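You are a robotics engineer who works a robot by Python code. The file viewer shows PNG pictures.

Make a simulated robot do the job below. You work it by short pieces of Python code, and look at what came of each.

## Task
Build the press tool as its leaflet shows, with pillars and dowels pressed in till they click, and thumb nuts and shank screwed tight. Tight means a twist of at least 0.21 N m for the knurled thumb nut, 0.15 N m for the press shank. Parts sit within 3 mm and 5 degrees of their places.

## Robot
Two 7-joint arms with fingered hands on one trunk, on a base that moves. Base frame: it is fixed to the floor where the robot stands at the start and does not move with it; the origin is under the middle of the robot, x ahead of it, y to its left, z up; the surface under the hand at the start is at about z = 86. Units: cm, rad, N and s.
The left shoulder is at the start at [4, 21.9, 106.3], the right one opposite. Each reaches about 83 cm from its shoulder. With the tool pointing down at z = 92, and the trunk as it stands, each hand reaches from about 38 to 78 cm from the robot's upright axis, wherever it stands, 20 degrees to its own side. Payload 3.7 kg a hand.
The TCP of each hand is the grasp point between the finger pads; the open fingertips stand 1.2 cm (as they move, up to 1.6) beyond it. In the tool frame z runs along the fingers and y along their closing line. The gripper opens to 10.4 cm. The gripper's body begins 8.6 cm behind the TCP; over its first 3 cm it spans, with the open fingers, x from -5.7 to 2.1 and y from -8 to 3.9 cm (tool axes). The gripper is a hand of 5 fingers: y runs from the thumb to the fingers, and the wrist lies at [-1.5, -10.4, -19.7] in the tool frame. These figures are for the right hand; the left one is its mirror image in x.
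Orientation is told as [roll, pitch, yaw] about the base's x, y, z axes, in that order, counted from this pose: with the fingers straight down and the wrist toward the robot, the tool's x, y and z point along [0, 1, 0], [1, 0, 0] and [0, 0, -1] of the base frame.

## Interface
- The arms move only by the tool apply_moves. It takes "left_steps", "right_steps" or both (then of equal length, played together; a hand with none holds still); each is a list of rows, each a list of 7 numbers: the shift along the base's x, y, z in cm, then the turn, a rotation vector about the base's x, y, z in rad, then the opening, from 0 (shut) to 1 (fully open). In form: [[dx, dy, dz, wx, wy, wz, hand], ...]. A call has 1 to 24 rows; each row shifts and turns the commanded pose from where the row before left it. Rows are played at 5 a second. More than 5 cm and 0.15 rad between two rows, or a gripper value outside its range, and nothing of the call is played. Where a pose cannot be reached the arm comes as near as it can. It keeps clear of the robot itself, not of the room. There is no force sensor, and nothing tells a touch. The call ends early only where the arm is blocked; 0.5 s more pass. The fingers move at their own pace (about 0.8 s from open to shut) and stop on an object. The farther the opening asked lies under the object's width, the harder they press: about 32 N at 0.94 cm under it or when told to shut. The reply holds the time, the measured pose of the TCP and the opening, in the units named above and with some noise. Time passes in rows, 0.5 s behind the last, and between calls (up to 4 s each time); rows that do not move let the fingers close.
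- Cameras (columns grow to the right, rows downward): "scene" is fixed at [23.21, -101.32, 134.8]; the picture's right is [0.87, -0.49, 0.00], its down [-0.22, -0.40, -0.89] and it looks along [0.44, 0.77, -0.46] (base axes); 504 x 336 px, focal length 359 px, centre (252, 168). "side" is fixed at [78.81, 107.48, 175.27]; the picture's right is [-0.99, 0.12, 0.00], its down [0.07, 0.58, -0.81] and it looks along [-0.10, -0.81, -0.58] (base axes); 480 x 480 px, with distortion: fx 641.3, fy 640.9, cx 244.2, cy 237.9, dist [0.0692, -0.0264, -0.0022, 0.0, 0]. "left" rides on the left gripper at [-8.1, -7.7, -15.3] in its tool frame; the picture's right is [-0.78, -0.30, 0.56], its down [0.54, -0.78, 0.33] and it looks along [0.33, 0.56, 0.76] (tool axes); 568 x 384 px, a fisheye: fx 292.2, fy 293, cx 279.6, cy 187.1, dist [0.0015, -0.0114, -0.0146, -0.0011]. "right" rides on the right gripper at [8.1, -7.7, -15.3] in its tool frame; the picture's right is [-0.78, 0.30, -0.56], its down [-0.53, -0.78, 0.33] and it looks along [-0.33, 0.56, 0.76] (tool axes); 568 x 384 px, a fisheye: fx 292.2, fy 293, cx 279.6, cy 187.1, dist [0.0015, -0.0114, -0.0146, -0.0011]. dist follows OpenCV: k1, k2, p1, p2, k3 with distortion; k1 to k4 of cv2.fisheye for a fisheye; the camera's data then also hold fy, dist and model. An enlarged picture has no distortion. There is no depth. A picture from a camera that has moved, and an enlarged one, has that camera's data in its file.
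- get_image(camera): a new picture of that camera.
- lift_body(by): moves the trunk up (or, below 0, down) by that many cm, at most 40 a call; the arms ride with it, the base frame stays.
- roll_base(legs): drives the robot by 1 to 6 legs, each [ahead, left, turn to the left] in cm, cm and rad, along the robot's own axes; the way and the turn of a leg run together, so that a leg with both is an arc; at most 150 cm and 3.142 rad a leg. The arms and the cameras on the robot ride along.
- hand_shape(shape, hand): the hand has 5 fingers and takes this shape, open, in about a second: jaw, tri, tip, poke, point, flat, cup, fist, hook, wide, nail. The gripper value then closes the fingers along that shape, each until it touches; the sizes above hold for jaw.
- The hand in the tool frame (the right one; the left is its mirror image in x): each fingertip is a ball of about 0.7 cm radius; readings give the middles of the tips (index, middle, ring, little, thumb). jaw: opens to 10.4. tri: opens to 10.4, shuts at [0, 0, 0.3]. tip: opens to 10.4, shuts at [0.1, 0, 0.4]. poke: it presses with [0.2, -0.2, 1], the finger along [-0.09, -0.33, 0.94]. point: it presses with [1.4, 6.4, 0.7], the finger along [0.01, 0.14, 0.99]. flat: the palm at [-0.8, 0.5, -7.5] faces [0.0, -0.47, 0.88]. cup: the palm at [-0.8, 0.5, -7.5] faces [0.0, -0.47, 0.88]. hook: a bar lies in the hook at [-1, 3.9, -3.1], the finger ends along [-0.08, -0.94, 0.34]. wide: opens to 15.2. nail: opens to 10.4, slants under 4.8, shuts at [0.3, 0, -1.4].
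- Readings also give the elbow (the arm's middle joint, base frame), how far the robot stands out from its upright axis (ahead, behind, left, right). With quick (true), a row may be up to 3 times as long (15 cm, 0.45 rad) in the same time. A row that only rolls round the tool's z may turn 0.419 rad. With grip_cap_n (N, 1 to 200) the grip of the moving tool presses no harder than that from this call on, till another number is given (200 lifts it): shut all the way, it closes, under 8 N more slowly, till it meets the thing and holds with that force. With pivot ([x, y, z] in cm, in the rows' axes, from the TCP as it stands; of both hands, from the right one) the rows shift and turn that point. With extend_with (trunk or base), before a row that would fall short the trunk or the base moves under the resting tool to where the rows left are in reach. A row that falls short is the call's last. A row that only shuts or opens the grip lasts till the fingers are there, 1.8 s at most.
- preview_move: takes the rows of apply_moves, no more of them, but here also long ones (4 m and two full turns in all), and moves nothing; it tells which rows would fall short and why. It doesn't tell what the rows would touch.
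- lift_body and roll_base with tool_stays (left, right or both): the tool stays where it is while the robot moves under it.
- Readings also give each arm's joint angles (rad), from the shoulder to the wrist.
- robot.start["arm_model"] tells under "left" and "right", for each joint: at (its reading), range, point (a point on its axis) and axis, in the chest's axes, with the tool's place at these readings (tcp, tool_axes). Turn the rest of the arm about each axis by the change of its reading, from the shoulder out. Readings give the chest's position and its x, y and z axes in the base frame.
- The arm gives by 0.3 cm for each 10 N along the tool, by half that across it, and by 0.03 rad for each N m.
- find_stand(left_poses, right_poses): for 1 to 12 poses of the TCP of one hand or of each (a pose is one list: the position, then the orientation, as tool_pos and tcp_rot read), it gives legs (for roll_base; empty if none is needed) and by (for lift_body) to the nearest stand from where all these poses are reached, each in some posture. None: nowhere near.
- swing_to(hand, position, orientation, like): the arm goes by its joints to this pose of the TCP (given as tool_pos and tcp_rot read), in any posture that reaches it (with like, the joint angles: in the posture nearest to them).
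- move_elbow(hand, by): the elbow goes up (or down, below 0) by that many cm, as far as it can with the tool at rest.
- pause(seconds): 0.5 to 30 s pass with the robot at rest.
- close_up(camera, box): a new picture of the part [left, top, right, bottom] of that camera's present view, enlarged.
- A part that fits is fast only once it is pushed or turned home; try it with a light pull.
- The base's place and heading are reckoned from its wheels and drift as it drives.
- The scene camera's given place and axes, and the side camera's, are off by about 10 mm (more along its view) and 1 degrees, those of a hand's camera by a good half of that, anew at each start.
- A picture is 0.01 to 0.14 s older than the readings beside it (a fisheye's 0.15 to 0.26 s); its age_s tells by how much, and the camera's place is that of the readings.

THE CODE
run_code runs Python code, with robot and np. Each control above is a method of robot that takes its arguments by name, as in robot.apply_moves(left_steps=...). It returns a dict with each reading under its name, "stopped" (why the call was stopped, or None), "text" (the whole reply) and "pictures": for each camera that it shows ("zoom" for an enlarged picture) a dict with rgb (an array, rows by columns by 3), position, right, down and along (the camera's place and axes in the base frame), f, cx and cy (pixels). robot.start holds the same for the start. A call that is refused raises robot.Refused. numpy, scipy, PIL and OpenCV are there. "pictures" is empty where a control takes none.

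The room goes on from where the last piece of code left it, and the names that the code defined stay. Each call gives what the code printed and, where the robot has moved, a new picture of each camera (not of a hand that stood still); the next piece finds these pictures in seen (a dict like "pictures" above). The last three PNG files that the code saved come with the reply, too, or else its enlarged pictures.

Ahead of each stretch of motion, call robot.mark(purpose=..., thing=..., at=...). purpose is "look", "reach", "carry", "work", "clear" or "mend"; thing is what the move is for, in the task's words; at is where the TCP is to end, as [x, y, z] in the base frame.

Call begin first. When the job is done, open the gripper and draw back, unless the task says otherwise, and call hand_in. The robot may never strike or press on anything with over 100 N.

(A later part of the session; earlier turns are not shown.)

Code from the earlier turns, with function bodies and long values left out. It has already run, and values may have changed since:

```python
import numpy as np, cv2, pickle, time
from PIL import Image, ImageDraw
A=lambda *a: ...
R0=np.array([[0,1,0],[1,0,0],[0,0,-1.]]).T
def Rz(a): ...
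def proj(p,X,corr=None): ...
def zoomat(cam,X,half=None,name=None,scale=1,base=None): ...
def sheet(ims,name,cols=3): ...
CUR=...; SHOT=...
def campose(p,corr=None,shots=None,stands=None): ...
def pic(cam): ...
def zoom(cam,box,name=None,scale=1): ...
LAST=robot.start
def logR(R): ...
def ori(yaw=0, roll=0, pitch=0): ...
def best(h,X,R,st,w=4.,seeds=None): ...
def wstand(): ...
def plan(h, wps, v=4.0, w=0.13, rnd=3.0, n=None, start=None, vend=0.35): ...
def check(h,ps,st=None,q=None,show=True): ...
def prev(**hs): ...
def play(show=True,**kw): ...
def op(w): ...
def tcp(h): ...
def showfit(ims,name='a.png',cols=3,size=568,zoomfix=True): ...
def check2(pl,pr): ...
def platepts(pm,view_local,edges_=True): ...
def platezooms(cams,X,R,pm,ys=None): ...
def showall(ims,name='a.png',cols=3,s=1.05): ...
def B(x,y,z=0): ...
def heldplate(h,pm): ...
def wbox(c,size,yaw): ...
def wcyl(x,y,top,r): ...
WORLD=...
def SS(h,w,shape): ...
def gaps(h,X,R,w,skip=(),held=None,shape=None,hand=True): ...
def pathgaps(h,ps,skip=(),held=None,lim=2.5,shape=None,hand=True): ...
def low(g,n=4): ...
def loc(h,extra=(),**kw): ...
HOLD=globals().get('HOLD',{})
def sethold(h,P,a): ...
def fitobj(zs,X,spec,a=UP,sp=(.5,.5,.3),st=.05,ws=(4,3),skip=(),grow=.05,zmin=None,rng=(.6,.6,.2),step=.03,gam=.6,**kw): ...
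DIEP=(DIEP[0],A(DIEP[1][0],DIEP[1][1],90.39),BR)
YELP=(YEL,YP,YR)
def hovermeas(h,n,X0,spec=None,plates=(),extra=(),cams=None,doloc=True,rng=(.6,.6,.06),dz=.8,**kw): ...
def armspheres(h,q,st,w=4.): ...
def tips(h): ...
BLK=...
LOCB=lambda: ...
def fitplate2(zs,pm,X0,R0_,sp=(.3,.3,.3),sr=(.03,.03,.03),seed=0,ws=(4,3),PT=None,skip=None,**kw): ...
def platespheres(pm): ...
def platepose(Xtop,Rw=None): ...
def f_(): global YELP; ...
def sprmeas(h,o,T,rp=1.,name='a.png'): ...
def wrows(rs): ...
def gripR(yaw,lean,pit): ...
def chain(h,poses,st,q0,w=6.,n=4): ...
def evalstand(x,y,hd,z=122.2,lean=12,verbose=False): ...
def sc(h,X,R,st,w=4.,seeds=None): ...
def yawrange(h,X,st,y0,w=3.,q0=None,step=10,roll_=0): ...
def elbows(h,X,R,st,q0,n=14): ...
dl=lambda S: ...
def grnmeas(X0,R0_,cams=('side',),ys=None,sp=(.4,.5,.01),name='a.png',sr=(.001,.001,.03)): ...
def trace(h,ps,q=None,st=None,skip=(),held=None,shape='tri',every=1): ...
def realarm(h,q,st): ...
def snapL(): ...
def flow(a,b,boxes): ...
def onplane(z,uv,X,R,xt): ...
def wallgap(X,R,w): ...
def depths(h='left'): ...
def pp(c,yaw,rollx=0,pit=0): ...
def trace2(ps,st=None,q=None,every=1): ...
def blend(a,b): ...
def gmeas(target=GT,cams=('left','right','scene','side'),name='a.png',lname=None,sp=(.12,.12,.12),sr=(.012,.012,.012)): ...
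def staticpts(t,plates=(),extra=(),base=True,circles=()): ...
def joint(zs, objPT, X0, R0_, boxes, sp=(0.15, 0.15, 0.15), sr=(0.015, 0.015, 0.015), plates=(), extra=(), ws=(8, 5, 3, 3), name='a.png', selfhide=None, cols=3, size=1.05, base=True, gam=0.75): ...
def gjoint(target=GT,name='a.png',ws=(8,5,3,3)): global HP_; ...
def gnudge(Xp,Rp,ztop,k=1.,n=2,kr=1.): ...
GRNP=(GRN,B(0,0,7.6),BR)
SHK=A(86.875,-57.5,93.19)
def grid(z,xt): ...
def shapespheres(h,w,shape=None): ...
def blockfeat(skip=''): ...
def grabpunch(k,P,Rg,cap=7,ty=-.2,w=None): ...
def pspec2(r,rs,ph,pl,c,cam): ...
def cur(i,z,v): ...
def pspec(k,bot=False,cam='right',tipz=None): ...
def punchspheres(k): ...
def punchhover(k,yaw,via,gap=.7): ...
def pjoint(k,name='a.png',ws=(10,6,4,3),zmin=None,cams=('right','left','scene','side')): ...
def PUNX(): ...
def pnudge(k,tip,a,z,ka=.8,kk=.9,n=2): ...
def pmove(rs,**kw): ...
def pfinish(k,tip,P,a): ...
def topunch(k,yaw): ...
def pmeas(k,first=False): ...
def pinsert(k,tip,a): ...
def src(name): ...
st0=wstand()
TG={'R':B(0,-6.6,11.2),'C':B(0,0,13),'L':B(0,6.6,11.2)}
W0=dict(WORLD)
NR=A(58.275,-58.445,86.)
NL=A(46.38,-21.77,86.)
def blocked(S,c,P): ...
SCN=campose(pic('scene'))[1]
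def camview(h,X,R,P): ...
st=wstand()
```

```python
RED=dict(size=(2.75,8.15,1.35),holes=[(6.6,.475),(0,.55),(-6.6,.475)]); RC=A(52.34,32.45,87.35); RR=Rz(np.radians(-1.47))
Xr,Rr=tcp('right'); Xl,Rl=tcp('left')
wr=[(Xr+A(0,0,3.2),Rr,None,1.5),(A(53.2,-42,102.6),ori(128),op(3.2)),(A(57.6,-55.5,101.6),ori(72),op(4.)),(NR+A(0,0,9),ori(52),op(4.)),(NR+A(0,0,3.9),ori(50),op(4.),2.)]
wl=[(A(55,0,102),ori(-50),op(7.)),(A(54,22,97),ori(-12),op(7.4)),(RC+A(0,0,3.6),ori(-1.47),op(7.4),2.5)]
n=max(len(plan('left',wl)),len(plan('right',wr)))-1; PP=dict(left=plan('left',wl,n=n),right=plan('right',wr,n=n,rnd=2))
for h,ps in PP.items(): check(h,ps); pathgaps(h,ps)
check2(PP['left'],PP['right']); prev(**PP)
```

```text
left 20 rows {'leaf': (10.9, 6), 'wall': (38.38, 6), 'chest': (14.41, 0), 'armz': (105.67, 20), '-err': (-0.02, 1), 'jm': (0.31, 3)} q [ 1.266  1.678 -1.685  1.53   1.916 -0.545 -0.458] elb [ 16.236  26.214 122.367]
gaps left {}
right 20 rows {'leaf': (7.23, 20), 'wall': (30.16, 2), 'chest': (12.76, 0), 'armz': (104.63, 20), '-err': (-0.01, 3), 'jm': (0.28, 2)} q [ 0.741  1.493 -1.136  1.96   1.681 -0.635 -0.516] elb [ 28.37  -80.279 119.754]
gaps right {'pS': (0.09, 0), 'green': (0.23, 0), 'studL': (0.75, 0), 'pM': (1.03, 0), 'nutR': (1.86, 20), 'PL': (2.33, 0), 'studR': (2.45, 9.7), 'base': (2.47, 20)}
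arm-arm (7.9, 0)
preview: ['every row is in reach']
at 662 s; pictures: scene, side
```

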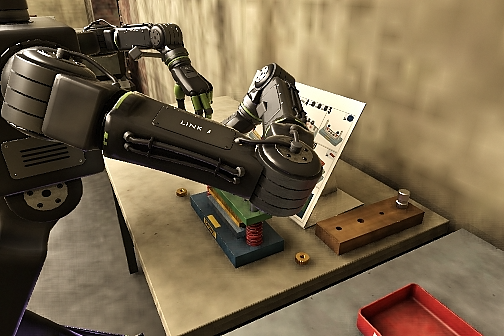

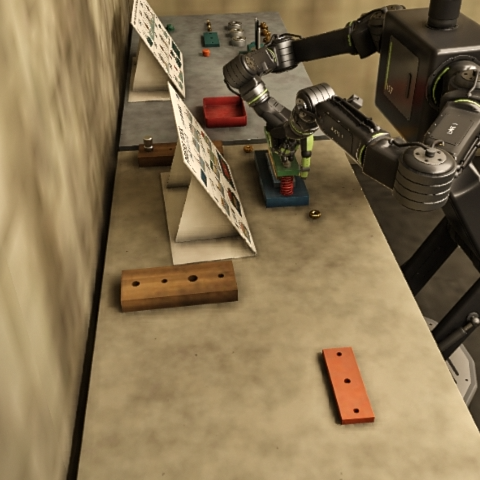

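```python
robot.mark(purpose="reach", thing="red top plate (left hand) and right thumb nut (right hand)", at=[float(v) for v in RC+A(0,0,-.2)])
play(**PP,show=False)
for h in PP: print(h,tcp(h)[0],'want',PP[h][-1][0],LAST[h+'_joint angles'])
print(src('locate'))
```

```text
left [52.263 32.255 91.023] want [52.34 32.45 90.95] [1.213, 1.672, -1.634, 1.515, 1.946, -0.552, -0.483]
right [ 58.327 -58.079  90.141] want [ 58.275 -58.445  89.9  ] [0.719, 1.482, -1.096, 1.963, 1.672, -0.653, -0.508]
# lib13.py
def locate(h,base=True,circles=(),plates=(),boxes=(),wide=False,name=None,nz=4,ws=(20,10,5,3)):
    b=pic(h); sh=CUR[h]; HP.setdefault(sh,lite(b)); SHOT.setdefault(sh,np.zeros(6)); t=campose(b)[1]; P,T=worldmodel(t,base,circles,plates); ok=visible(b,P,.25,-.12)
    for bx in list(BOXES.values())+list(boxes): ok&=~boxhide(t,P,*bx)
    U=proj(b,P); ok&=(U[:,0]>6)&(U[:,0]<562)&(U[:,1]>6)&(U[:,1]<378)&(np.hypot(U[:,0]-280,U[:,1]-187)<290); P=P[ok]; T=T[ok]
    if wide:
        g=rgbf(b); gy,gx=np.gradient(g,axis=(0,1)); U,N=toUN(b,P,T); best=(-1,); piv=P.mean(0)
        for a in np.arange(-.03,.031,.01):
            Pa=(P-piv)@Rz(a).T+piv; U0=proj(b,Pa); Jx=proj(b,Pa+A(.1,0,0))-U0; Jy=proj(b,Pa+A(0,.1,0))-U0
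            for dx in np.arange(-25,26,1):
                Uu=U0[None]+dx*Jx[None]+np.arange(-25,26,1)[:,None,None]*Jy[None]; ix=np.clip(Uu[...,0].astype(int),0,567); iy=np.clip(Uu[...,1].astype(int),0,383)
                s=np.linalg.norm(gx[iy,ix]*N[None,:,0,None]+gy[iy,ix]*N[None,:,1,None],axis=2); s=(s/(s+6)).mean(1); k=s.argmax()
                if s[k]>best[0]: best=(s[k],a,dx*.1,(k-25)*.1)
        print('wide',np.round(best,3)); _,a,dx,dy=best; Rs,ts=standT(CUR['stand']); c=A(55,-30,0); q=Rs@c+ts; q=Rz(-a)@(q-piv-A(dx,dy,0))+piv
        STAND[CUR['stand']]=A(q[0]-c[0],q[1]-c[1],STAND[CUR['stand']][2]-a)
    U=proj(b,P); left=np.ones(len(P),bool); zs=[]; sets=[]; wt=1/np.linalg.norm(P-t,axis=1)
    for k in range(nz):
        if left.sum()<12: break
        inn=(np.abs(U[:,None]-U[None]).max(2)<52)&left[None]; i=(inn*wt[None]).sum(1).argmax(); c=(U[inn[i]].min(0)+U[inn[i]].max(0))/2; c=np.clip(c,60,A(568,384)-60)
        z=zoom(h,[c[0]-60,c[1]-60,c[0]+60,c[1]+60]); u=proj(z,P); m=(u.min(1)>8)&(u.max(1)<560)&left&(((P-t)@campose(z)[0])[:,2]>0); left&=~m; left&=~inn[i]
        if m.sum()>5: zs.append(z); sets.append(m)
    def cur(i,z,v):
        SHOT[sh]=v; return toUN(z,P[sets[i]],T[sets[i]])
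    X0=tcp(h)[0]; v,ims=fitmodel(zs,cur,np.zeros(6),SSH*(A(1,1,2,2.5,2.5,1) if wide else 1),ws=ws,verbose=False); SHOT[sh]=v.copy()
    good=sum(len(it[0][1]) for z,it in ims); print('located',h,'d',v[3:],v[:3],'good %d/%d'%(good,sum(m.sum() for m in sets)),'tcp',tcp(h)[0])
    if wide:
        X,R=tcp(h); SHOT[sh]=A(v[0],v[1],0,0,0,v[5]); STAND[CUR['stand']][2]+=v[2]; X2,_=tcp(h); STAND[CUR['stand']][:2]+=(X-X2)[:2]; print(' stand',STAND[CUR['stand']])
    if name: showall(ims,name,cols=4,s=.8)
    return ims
at 668 s; pictures: scene, right, left, side
```

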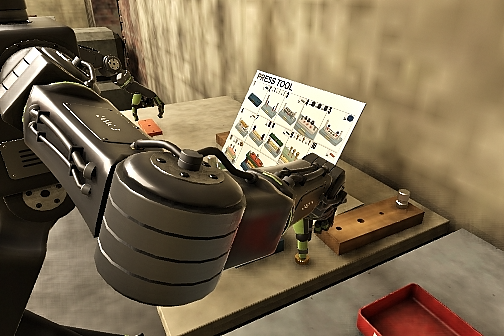

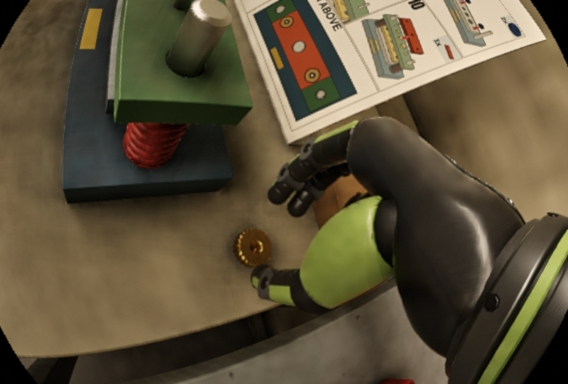

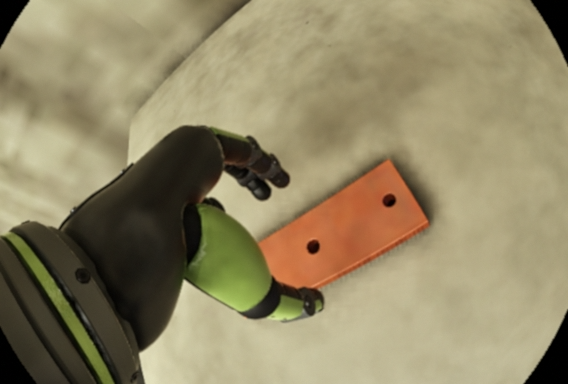

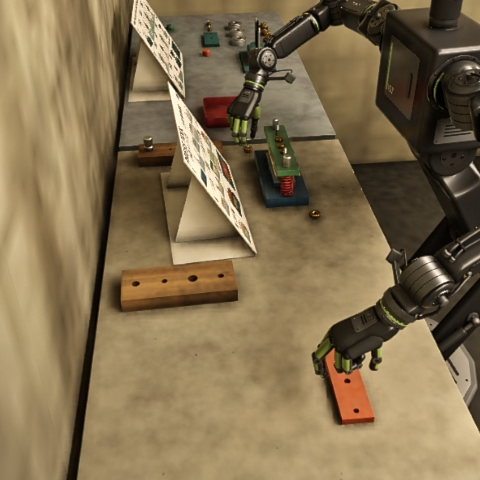

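```python
loc('right',plates=[DIEP,YELP,GRNP],extra=[BLK],name=None)
z1=zoom('right',[245,0,365,120]); z2=zoom('right',[350,0,450,100]); z3=zoomat('right',NR+A(0,0,.8),32); z4=zoomat('scene',NR+A(0,0,.8),16); z5=zoomat('side',NL+A(0,0,.8),16)
sheet([z1,z2,z3,z4,z5],'b.png',3)
zs=platezooms(('left',),RC,RR,RED,{'left':[-6,0]}); Xp,Rp,ims=fitplate2(zs,RED,RC,RR,sp=(.5,.5,.3),sr=(.01,.01,.03)); showall(ims,'a.png',cols=2); print(Xp,logR(Rp)); print((Xp-tcp('left')[0])@tcp('left')[1])
```

```text
located right d [-0.001 -0.028  0.039] [-0.002 -0.003 -0.004] good 174/204 tcp [ 58.326 -58.107  90.18 ]
fit [-0.319 -0.226  0.172 -0.002 -0.002 -0.   ] ['left 79/90', 'left 65/78']
[52.021 32.224 87.522] [-0.002 -0.002 -0.026]
[-0.029 -0.229  3.502]
at 668 s; pictures: b.png, a.png
```

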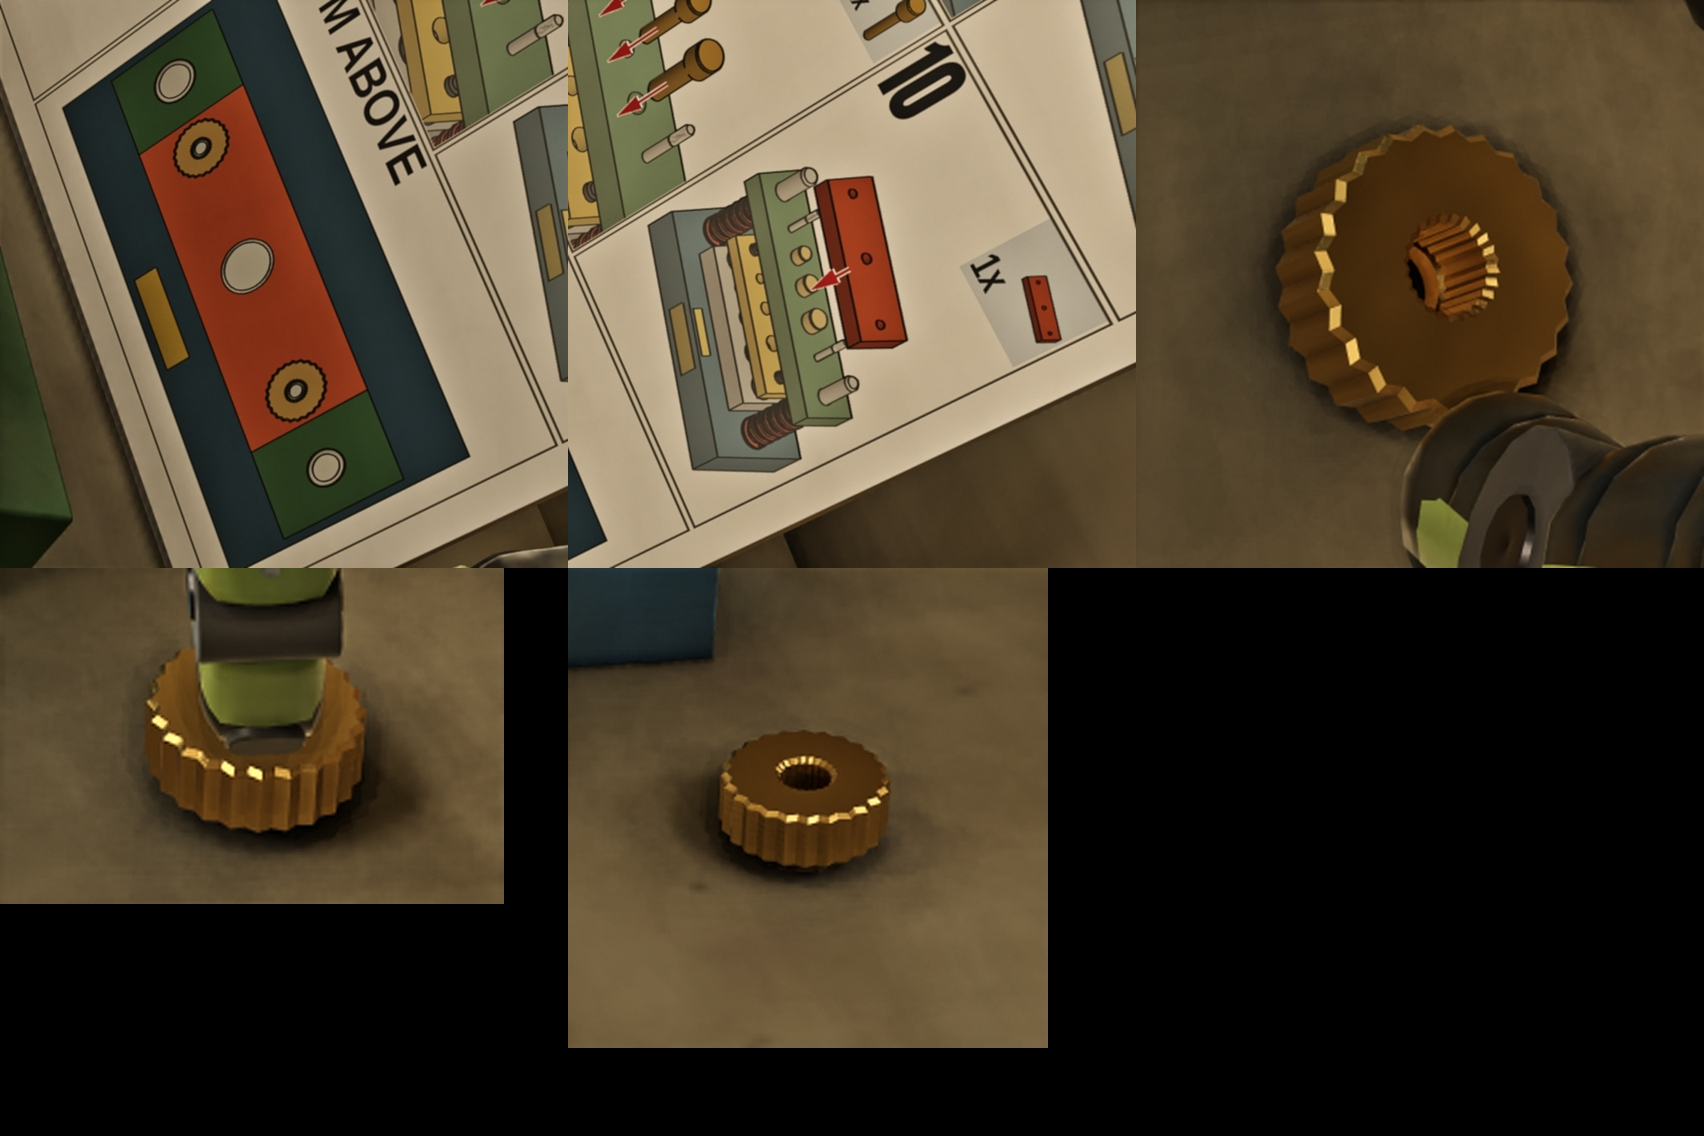

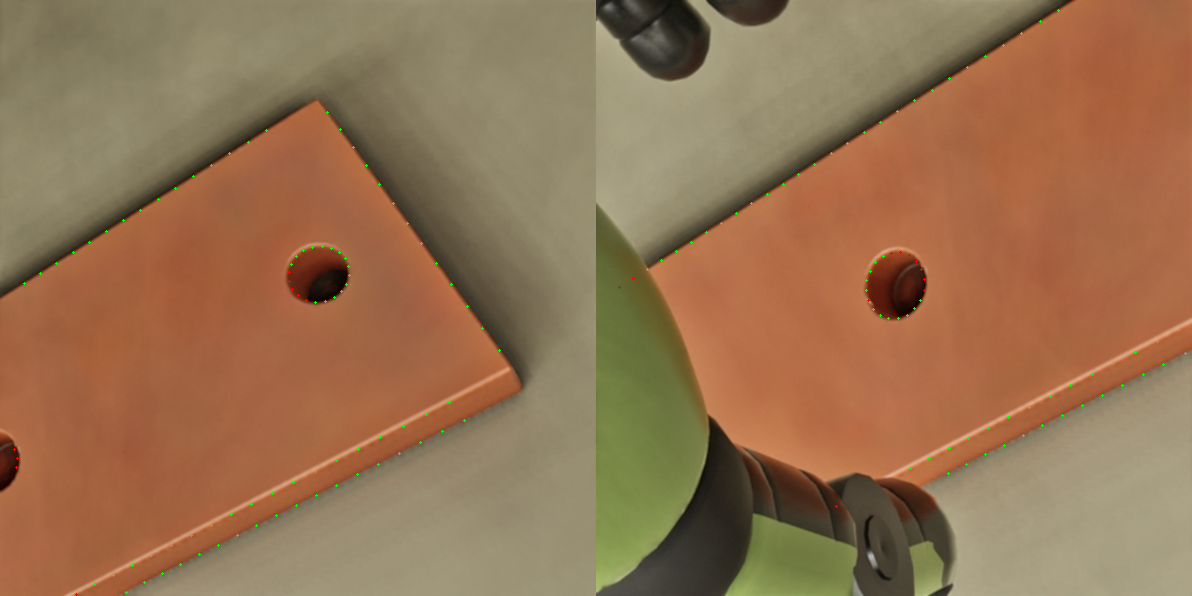

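```python
print(src('fitmodel'))
zA=zoomat('left',Xp+Rp@A(0,-6.8,0),48); zB=zoomat('left',Xp+Rp@A(-.6,-1,0),48); zC=zoomat('side',RC+A(0,5,0),40); zD=zoomat('scene',RC,20)
def outl(pm,X,R):
    hx,hy,th=pm['size']; it=[]
    for z in(0,-th): it.append(('loop',A([[hx,hy,z],[hx,-hy,z],[-hx,-hy,z],[-hx,hy,z]])@R.T+X,(0,255,0)))
    return it
sheet([zA,zB,zC,zD],'a.png',2)
Image.open('a.png').resize((1704,1704),Image.LANCZOS).save('a.png')
```

```text
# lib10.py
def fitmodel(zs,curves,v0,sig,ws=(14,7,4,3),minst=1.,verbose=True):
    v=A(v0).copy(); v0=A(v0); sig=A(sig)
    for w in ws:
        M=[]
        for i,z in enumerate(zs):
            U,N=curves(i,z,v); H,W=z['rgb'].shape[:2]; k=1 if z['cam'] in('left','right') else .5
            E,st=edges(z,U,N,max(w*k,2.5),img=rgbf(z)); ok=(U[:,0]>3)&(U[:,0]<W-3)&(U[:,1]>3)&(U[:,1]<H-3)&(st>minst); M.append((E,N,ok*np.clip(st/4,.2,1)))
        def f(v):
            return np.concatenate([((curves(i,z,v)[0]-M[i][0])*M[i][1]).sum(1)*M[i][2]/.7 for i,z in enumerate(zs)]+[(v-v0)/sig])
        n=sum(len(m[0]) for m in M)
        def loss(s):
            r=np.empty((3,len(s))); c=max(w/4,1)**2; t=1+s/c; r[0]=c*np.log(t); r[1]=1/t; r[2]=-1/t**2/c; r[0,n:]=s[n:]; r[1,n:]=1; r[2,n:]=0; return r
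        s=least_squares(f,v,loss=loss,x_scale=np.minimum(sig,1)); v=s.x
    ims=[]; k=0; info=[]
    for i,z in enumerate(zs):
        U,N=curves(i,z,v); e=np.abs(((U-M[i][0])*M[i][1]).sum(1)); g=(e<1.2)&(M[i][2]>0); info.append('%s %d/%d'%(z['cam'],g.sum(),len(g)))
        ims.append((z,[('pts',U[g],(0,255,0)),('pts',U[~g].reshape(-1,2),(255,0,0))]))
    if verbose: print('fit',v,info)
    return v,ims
at 668 s; pictures: a.png
```

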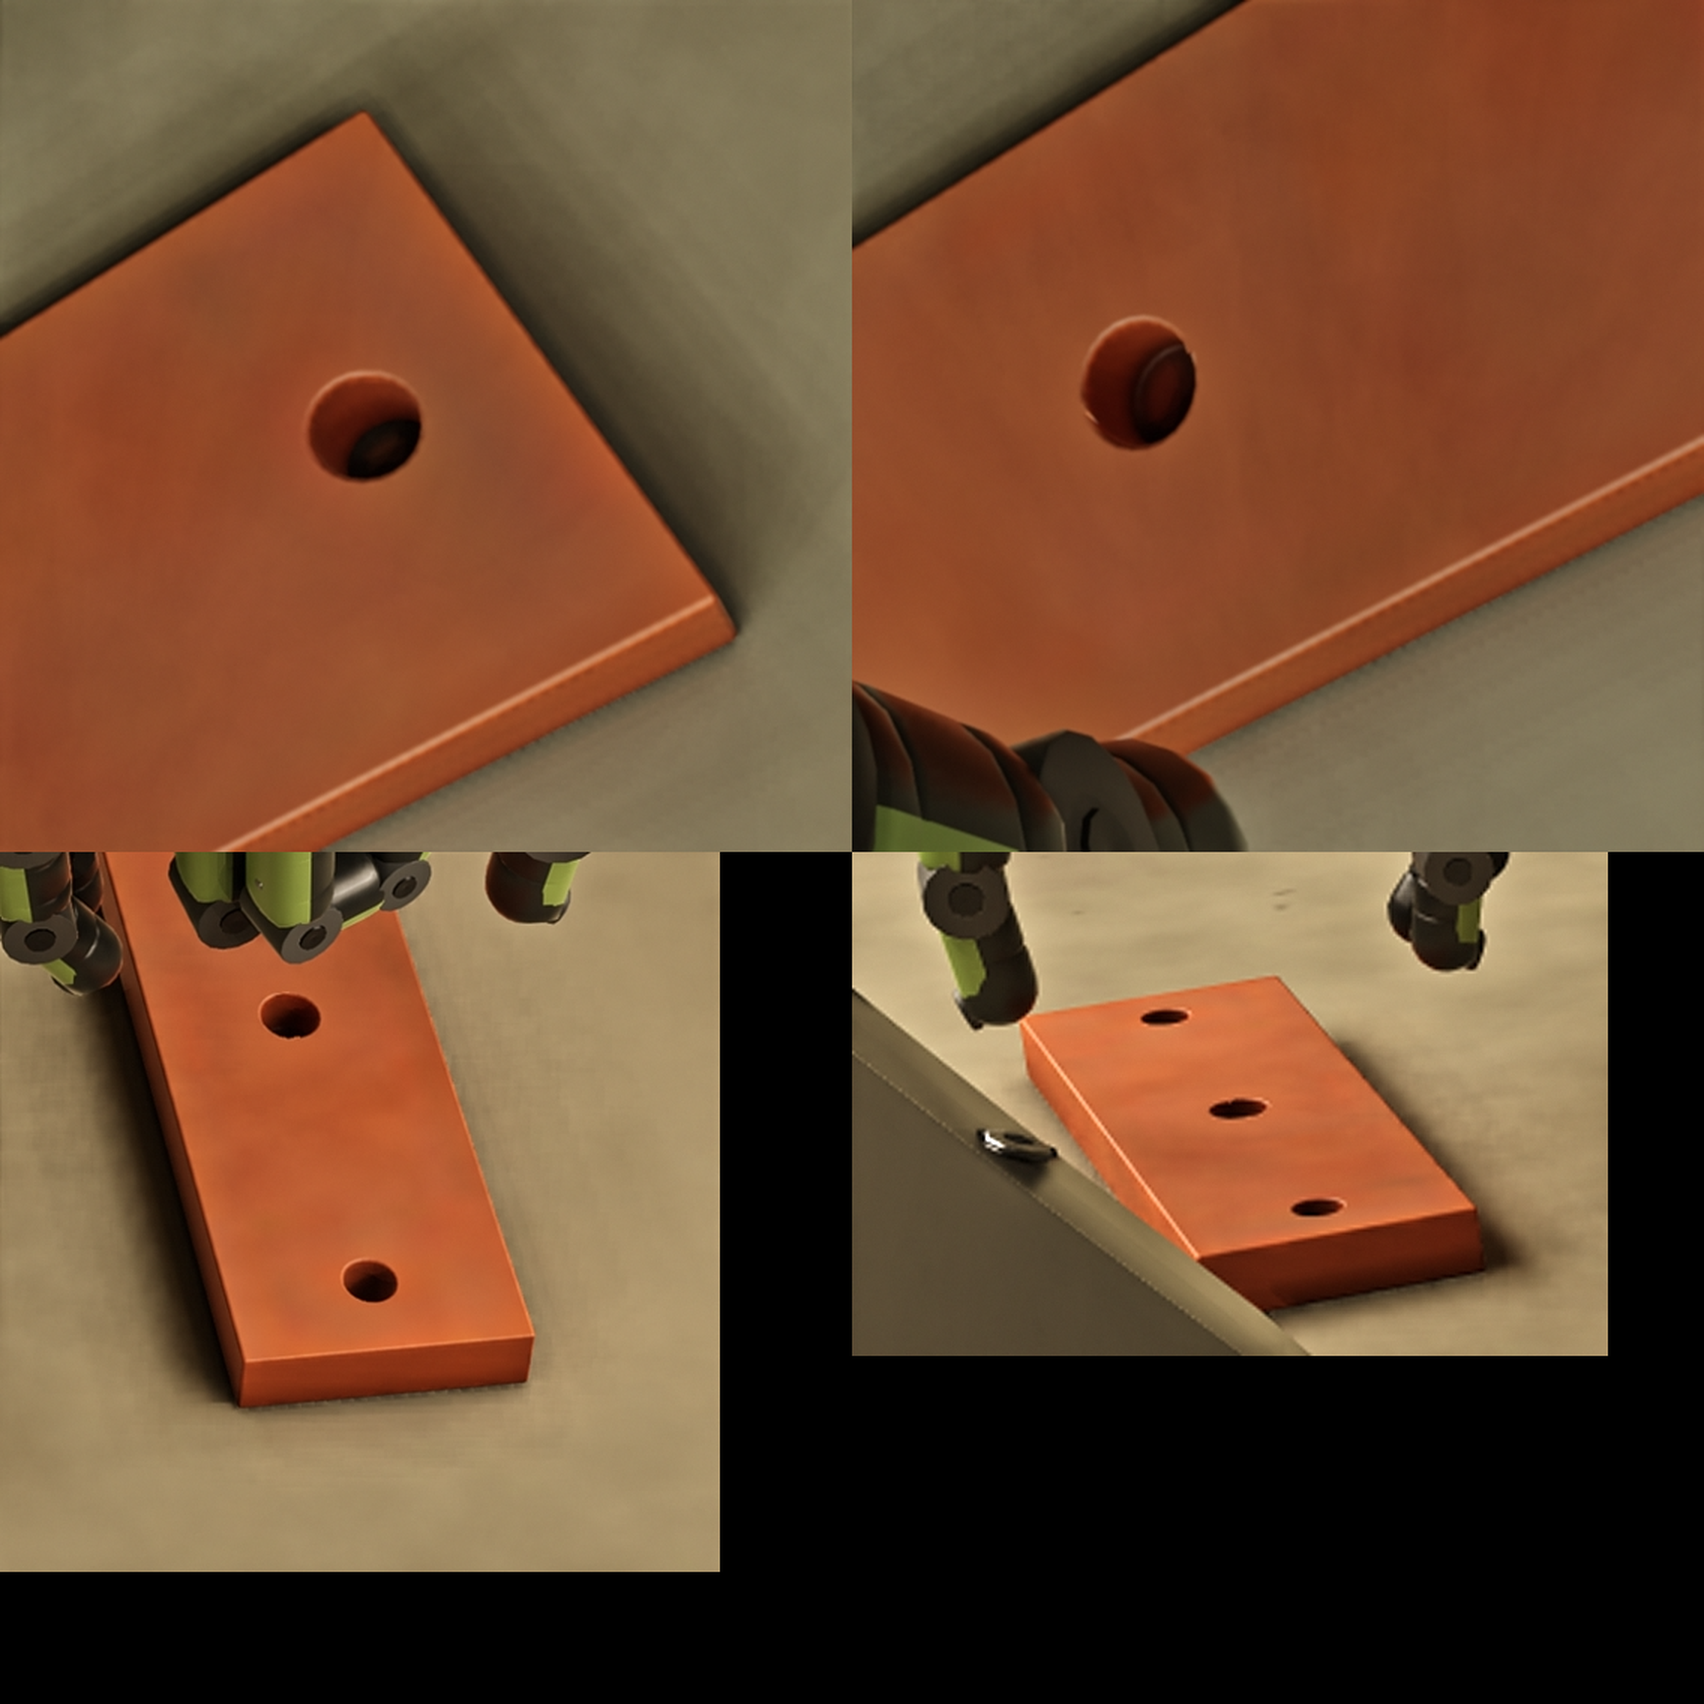

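```python
from scipy.optimize import least_squares
obs=[(zA,(1,-1,0),(365,111)),(zA,(-1,-1,0),(713,597)),(zA,(-1,-1,-1),(736,633)),(zA,'R',(364.5,426.5)),(zB,'C',(1138-852,382.5))]
lines=[(zB,(1,0),(1245-852,0)),(zB,(1,0),(0,247)),(zB,(-1,0),(1704-852,441)),(zB,(-1,0),(1130-852,738)),(zB,(-1,-1),(852,492)),(zB,(-1,-1),(1190-852,752)),(zA,(1,0),(0,337))]
obs2=[(zC,(1,1,0),(244,1361-852)),(zC,(-1,1,0),(534,1337-852)),(zC,(1,1,-1),(239,1407-852)),(zC,(-1,1,-1),(526,1381-852)),(zC,'L',(369.5,1280.5-852)),(zC,'C',(290,1015-852)),
      (zD,(1,1,0),(1278-852,976-852)),(zD,(-1,1,0),(1020-852,1017-852)),(zD,(-1,-1,0),(1200-852,1257-852)),(zD,(1,-1,0),(1476-852,1208-852)),(zD,(1,-1,-1),(1484-852,1268-852)),(zD,'L',(1164-852,1016.5-852)),(zD,'C',(1238-852,1108-852)),(zD,'R',(1317-852,1207-852))]
def f(v):
    X=v[:3]; R=Rz(v[3]); hx,hy,th=v[4:7]; r=[]
    def pt(k): return A(0,{'L':6.6,'C':0,'R':-6.6}[k],0) if isinstance(k,str) else A(k)*A(hx,hy,th)
    for z,k,u in obs: r+=list(proj(z,X+R@pt(k))-(A(u)+.5)/1.5+.5)
    for z,(sx,sz),u in lines:
        a,b=[proj(z,X+R@A(sx*hx,y,sz*th)) for y in(-3,0)]; d=(b-a)/np.linalg.norm(b-a); e=(A(u)+.5)/1.5-.5-a; r.append(d[0]*e[1]-d[1]*e[0])
    for z,k,u in obs2: r+=list(proj(z,A(52.34,32.45,87.36)+Rz(v[7])@pt(k))+(v[8:10] if z is zC else v[10:12])-(A(u)+.5)/1.5+.5)
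    return A(r)
s=least_squares(f,A(*Xp,-.026,2.75,8.15,1.35,-.026,0,0,0,0)); print(s.x,np.round(s.fun,1)); X,R=tcp('left'); print((s.x[:3]-X)@R)
```

```text
[52.09  32.249 87.409 -0.025  2.763  8.169  1.332 -0.026 -1.085 -0.082  0.956 -0.773] [-1.4 -1.4  1.5  0.7  0.2  1.1 -0.4 -0.2  0.1  0.5  0.5  1.2  0.  -0.6 -1.5 -0.8  0.6  0.3  0.1 -0.1 -1.3 -0.  -0.1  0.2 -0.2 -0.1  0.5 -0.3  1.  -1.  -0.5
 -0.2 -0.1 -1.7 -0.1  0.  -0.7  0.2  1.   1.2  0.1  0.7  0.2  0.8  0. ]
[-0.002 -0.161  3.615]
at 668 s; pictures: none, as the robot has not moved
```

```python
RED=dict(size=(2.755,8.17,1.33),holes=[(6.6,.485),(0,.555),(-6.6,.485)]); RXp=s.x[:3].copy(); RYaw=s.x[3]
print(LAST['left_fingertips'],LAST['right_fingertips'])
NSP=[('far',1.4,1.3,85),('all',1.4,.5),('near',1.32,1.36,60),('sil',.55,1.25,1.39),('near',.47,1.35,70)]
P=hovermeas('right','nutR',NR,spec=NSP,doloc=False,rng=(.4,.4,.06)); PN=P
```

```text
[[-0.87, 4.43, 0.44], [0.9, 4.35, 0.37], [2.57, -0.69, -5.49], [3.76, -0.78, -6.23], [0.07, -4.53, 0.3]] [[0.89, 2.74, 0.31], [-0.83, 2.67, 0.33], [-2.59, -0.65, -5.57], [-3.6, -0.82, -6.19], [-0.08, -2.71, 0.29]]
fit [ 58.217 -58.5    86.051   0.003   0.001] ['right 61/111', 'scene 58/64']
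nutR [ 58.217 -58.5    86.051] d [-0.058 -0.055  0.051] in tool [-0.153 -0.388  4.128] score 0.56
at 668 s; pictures: a.png
```

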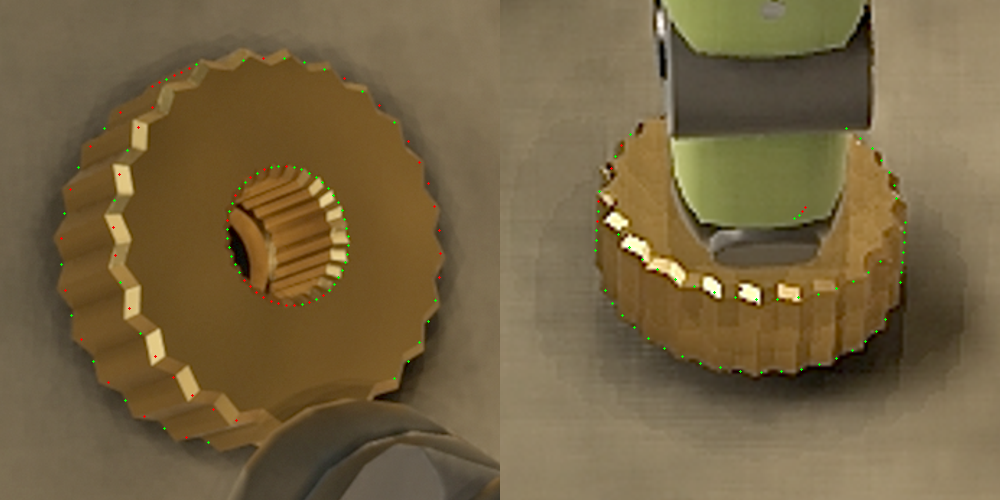

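```python
RRp=Rz(RYaw); RgL=ori(np.degrees(RYaw)); XgL=A(RXp[0],RXp[1],RXp[2]-1.33+.90)-RgL@A(0,-.1,0)
RgR=ori(50); XgR=PN+A(0,0,1.33)-RgR@A(0,-.1,0)
pl=plan('left',[(XgL,RgL,op(6.9),1.1)],rnd=0); n=len(pl)-1; pr=plan('right',[(XgR,RgR,op(3.7),1.1)],rnd=0,n=n)
pathgaps('left',pl,lim=1.5); pathgaps('right',pr,lim=1.5); print(n,XgL,XgR)
sh={h:SHOT.get(CUR[h],np.zeros(6)).copy() for h in('left','right')}
play(left=pl+[pl[-1]]*2,right=pr+[pr[-1],(pr[-1][0],pr[-1][1],0.)],grip_cap_n=8,show=False,rest=False)
print('left',tcp('left')[0],LAST['left_fingertips'],tips('left'))
play(left=[[0,0,0,0,0,0,0]],hold=1,grip_cap_n=40,show=False)
for h in sh: SHOT[CUR[h]]=sh[h]
for h in sh: print(h,tcp(h)[0],LAST[h+'_grip_width'],LAST[h+'_fingertips'])
zs=platezooms(('left',),RXp,RRp,RED,{'left':[-6,-1]}); Xp,Rp,ims=fitplate2(zs,RED,RXp,RRp,sp=(.2,.2,.15),sr=(.01,.01,.03)); showall(ims,'a.png',cols=2); print(Xp-RXp,logR(Rp@RRp.T))
X,R=tcp('left'); HP_=dict(p=(Xp-X)@R,R=R.T@Rp); print(HP_['p'],depths())
```

```text
gaps left {'bench': (-0.1, 4), 'red': (0.57, 4)}
gaps right {'bench': (0.3, 4), 'nutR': (0.4, 3.3)}
4 [52.19  32.247 86.979] [ 58.281 -58.423  87.381]
left [52.223 32.256 87.103] [[-0.91, 4.25, 0.38], [0.9, 4.23, 0.43], [2.53, -0.74, -5.6], [3.76, -0.78, -6.23], [0.01, -4.31, 0.28]] [[56.452 31.25  86.741]
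 [56.475 33.06  86.7  ]
 [47.916 32.368 86.801]]
left [52.274 32.382 87.246] 5.31 [[-0.96, 3.18, 0.4], [0.83, 3.28, 0.28], [2.53, -0.74, -5.6], [3.76, -0.78, -6.23], [-0.05, -3.7, 0.26]]
right [ 58.431 -58.534  87.278] 2.0 [[1.02, 1.6, 0.42], [-0.89, 1.35, 0.41], [-2.44, -0.35, -6.44], [-3.69, -0.61, -6.97], [0.06, -2.06, 0.36]]
fit [-0.103  0.13   0.113 -0.003 -0.002 -0.001] ['left 66/70', 'left 51/63']
[-0.103  0.13   0.113] [-0.003 -0.002 -0.001]
[-0.008 -0.286 -0.277] [[ 3.472 -0.929 -0.675]
 [ 3.563  0.86  -0.54 ]
 [-3.413 -0.055 -0.548]]
at 672 s; pictures: scene, right, left, side, a.png
```

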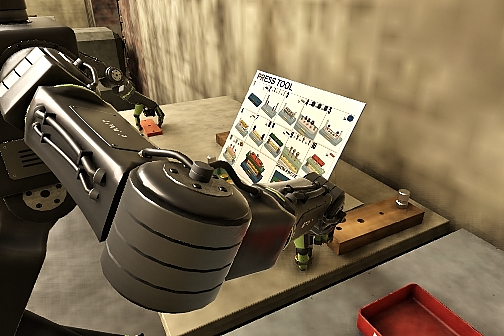

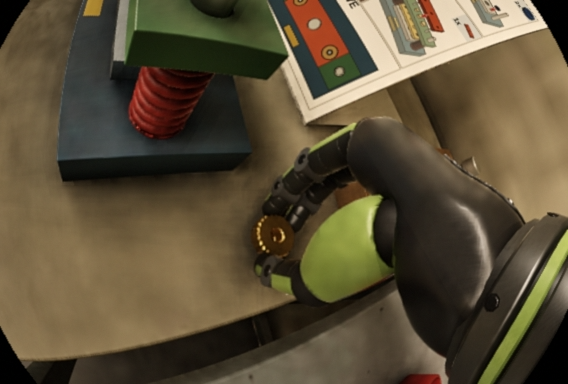

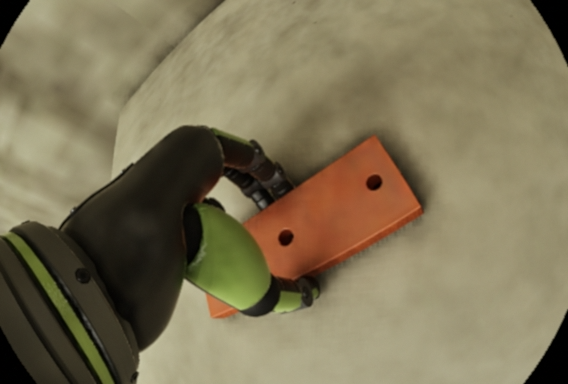

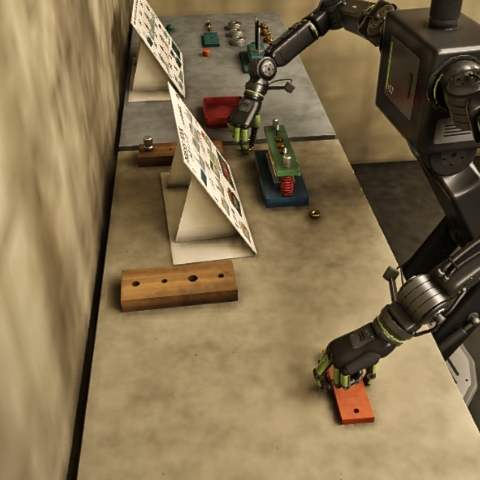

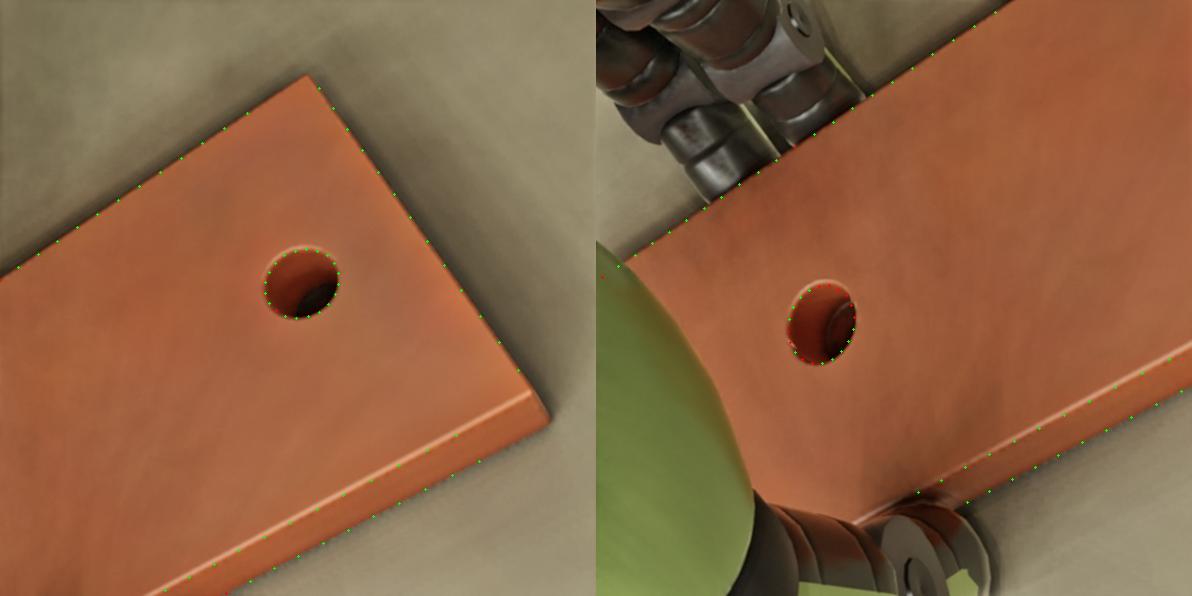

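```python
def redpts(pm,vl):
    hx,hy,th=pm['size']; P,T=platepts(pm,vl); top=np.abs(P[:,2])<1e-6; m=np.ones(len(P),bool)
    for ax,h_ in((0,hx),(1,hy)):
        for sg in(1,-1):
            if sg*vl[ax]>h_+1: m&=~(top&(np.abs(P[:,ax]-sg*h_)<1e-6))
    if vl[2]<1.5: m&=~(top&(np.abs(P[:,0])<1)&(np.abs(P[:,1])<7.5))
    return P[m],T[m]
def rmeas(name='a.png',sp=(.15,.15,.15),sr=(.03,.03,.03)):
    global HP_
    Xp,Rp=heldplate('left',RED); zs=platezooms(('left',),Xp,Rp,RED,{'left':[-6,-1,6]}); Xp,Rp,ims=fitplate2(zs,RED,Xp,Rp,sp=sp,sr=sr,PT=redpts); showall(ims,name,cols=3)
    X,R=tcp('left'); HP_=dict(p=(Xp-X)@R,R=R.T@Rp); print('plate',Xp,logR(Rp),'held',HP_['p'],logR(R0@HP_['R']),'depth',depths()[:,2]); return Xp,Rp
rmeas(sr=(.008,.008,.02))
loc('right',plates=[DIEP,YELP,GRNP],extra=[BLK],name=None)
zs=[zoomat(c,PN+A(0,0,.8)) for c in('right','scene')]
P2,a,ims=fitobj(zs,PN,NSP,sp=(.3,.3,.06),st=.03,skip=('nutR',),rng=(.4,.4,.08)); showfit(ims,name='b.png',size=500); print('moved',P2-PN,a); sethold('right',P2,a); print(tips('right')-P2)
robot.mark(purpose="carry", thing="red top plate", at=[float(v) for v in B(0,0,9.65)])
X,R=tcp('left'); play(left=wrows([[0,0,d,0,0,0,0] for d in(.3,.4,.5,.5,.2)]),show=False)
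Xp,Rp=rmeas(); print(LAST['left_grip_width'],LAST['left_fingertips'])
```

```text
fit [-0.011  0.     0.008  0.001 -0.003  0.001] ['left 55/57', 'left 40/50', 'left 12/20']
plate [51.976 32.379 87.53 ] [-0.002 -0.005 -0.025] held [-0.008 -0.297 -0.285] [-0.007  0.    -0.004] depth [-0.691 -0.559 -0.546]
located right d [-0.182 -0.095  0.065] [ 0.001 -0.008 -0.008] good 81/100 tcp [ 58.252 -58.602  87.304]
fit [ 58.114 -58.722  86.001   0.004  -0.001] ['right 67/104', 'scene 30/35']
moved [-0.103 -0.221 -0.05 ] [ 0.004 -0.001  1.   ]
held {'p': array([ 0.035, -0.191,  1.301]), 'a': array([-0.01 ,  0.011, -1.   ])}
[[ 0.402  2.     0.891]
 [ 1.694  0.572  0.91 ]
 [-1.24  -1.409  0.925]]
fit [ 0.01   0.009 -0.07  -0.002 -0.012 -0.01 ] ['left 57/57', 'left 38/50', 'left 12/20']
plate [52.125 32.34  88.983] [-0.007 -0.011 -0.035] held [ 0.001 -0.287 -0.216] [-0.008 -0.012 -0.014] depth [-0.683 -0.571 -0.438]
4.16 [[-0.91, 2.97, 0.42], [0.76, 3.14, 0.32], [2.53, -0.52, -6.68], [3.69, -0.62, -7.13], [0.0, -3.41, 0.26]]
at 674 s; pictures: scene, left, side, b.png, a.png
```

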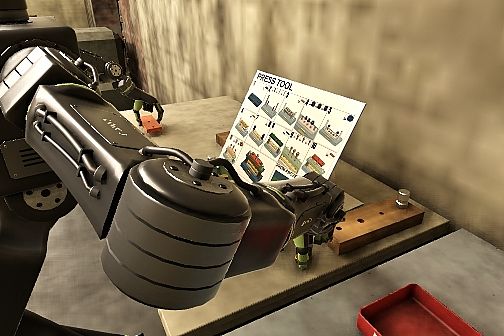

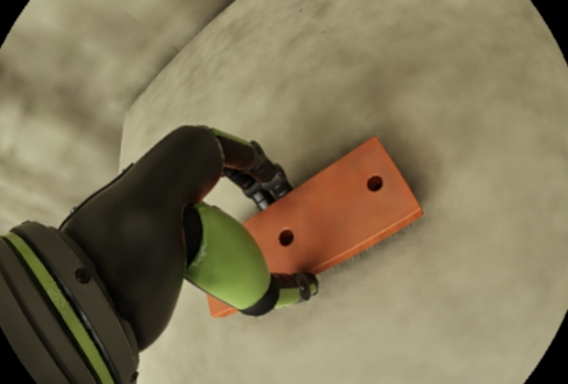

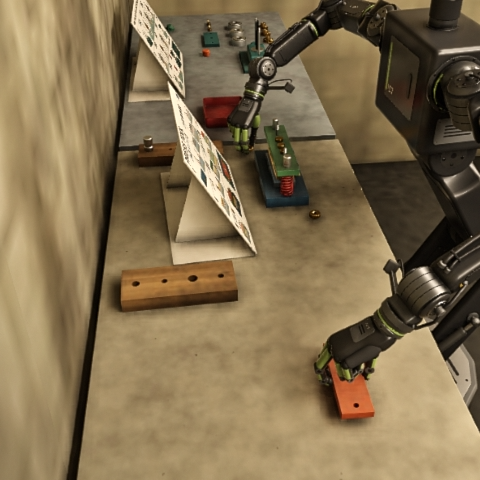

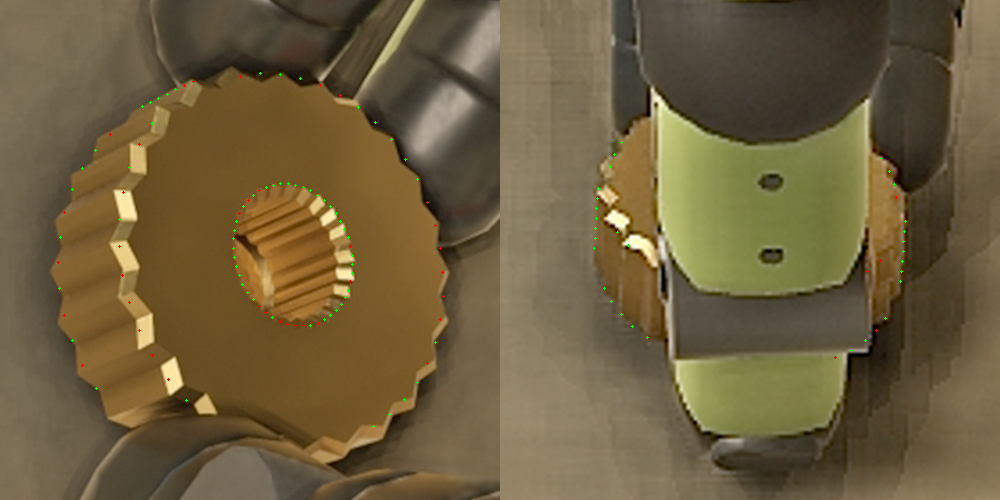

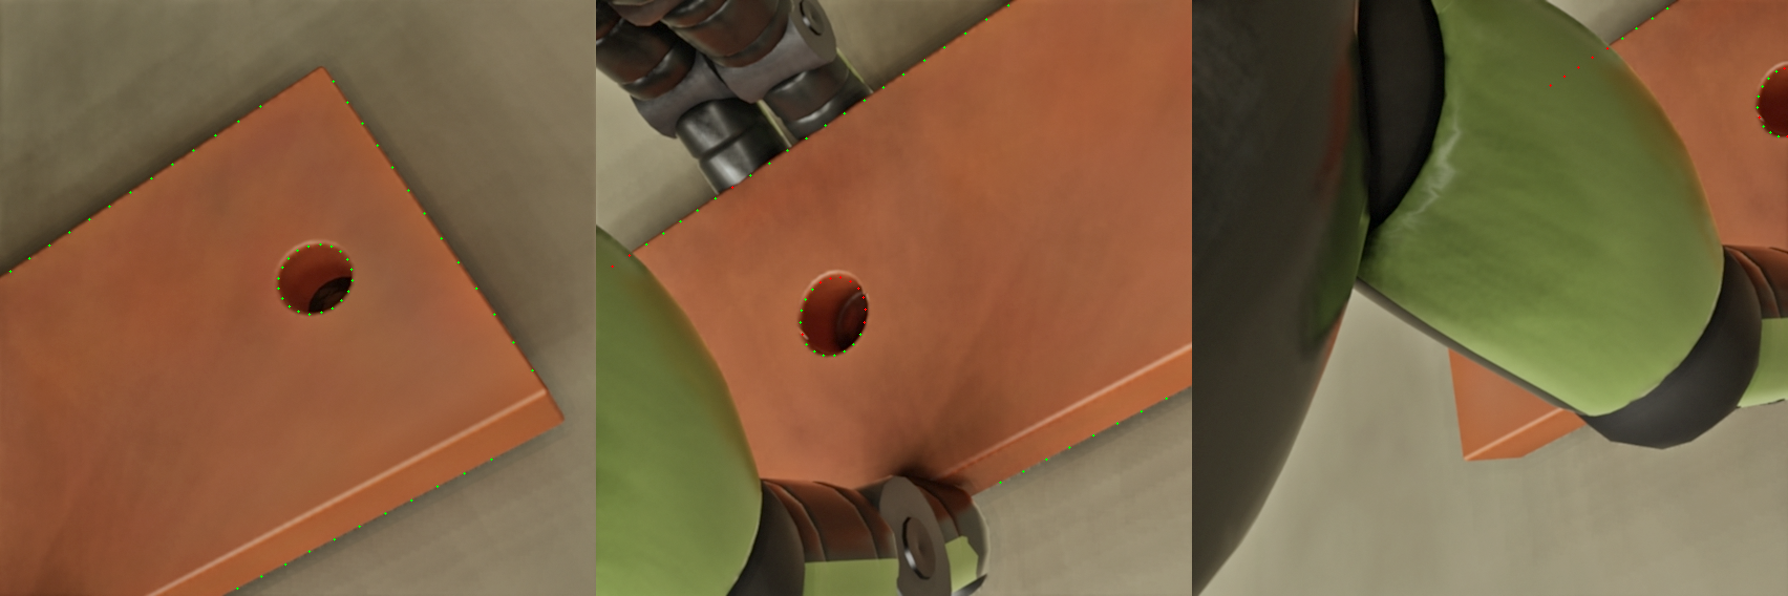

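```python
WORLD.pop('red'); WORLD.pop('nutR')
Xh,Rh=platepose(B(0,0,12.85)); X,R=tcp('left')
wl=[(X+A(.4,-2,2.2),None,None,2.5),(A(56,12,96),Rh,None),(A(57,-5,101),Rh,None),(A(55,-19,103.2),Rh,None),(Xh+A(0,2.5,1.2),Rh,None),(Xh,Rh,None,1.2)]
pl=plan('left',wl,v=4.2,rnd=4); print(len(pl)-1)
Xr,Rr=tcp('right'); wr=[(Xr+A(0,0,3),None,None,1.5),(A(57.5,-58.3,99.5),ori(60),None,1.5)]
pr=plan('right',wr,v=1.5,rnd=2); print(len(pr)-1)
def nutspheres(h):
    p,a=HOLD[h]['p'],HOLD[h]['a']; u=np.cross(a,A(1,0,0)); u/=np.linalg.norm(u); v=np.cross(a,u); an=np.linspace(0,2*np.pi,12,endpoint=False)[:,None]
    return np.vstack([np.hstack([p+z*a+r*(np.cos(an)*u+np.sin(an)*v),np.zeros((12,1))]) for z,r in((0,.9),(.45,1.4),(1.4,1.4))])
pathgaps('left',pl,held=platespheres(RED),lim=3); check('left',pl); pathgaps('right',pr,held=nutspheres('right'),lim=4); check('right',pr); check2(pl,pr); prev(left=pl,right=pr)
print(camview('right',pr[-1][0],pr[-1][1],B(0,-6.6,10.6)),camview('right',pr[-1][0],pr[-1][1],B(-2.7,8,11.5)))
```

```text
22
9
gaps left {'studR': (1.36, 21.3), 'PL': (1.51, 21.3), 'studL': (1.52, 22), 'bench': (1.57, 0), 'PR': (1.86, 22)}
left 22 rows {'leaf': (10.45, 11), 'wall': (38.02, 11), 'chest': (4.76, 22), 'armz': (103.5, 0), '-err': (-0.02, 0), 'jm': (0.09, 18)} q [ 1.428 -0.197 -1.513  1.82   0.838 -1.886  1.792] elb [ 50.557 -11.356 118.021]
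gaps right {'bench': (-0.21, 0), 'base': (2.48, 0), 'blockB': (2.84, 0)}
right 9 rows {'leaf': (7.71, 0), 'wall': (33.36, 1), 'chest': (18.18, 0), 'armz': (101.83, 0), '-err': (-0.01, 0), 'jm': (0.52, 9)} q [ 0.854  1.556 -0.954  1.994  1.916 -0.949 -0.686] elb [ 27.09  -80.427 121.866]
arm-arm (7.5, 22)
preview: ['every row is in reach']
([193, 83], np.float64(21.2), 5.4) ([182, -34], np.float64(32.0), 5.4)
at 674 s; pictures: scene, side
```

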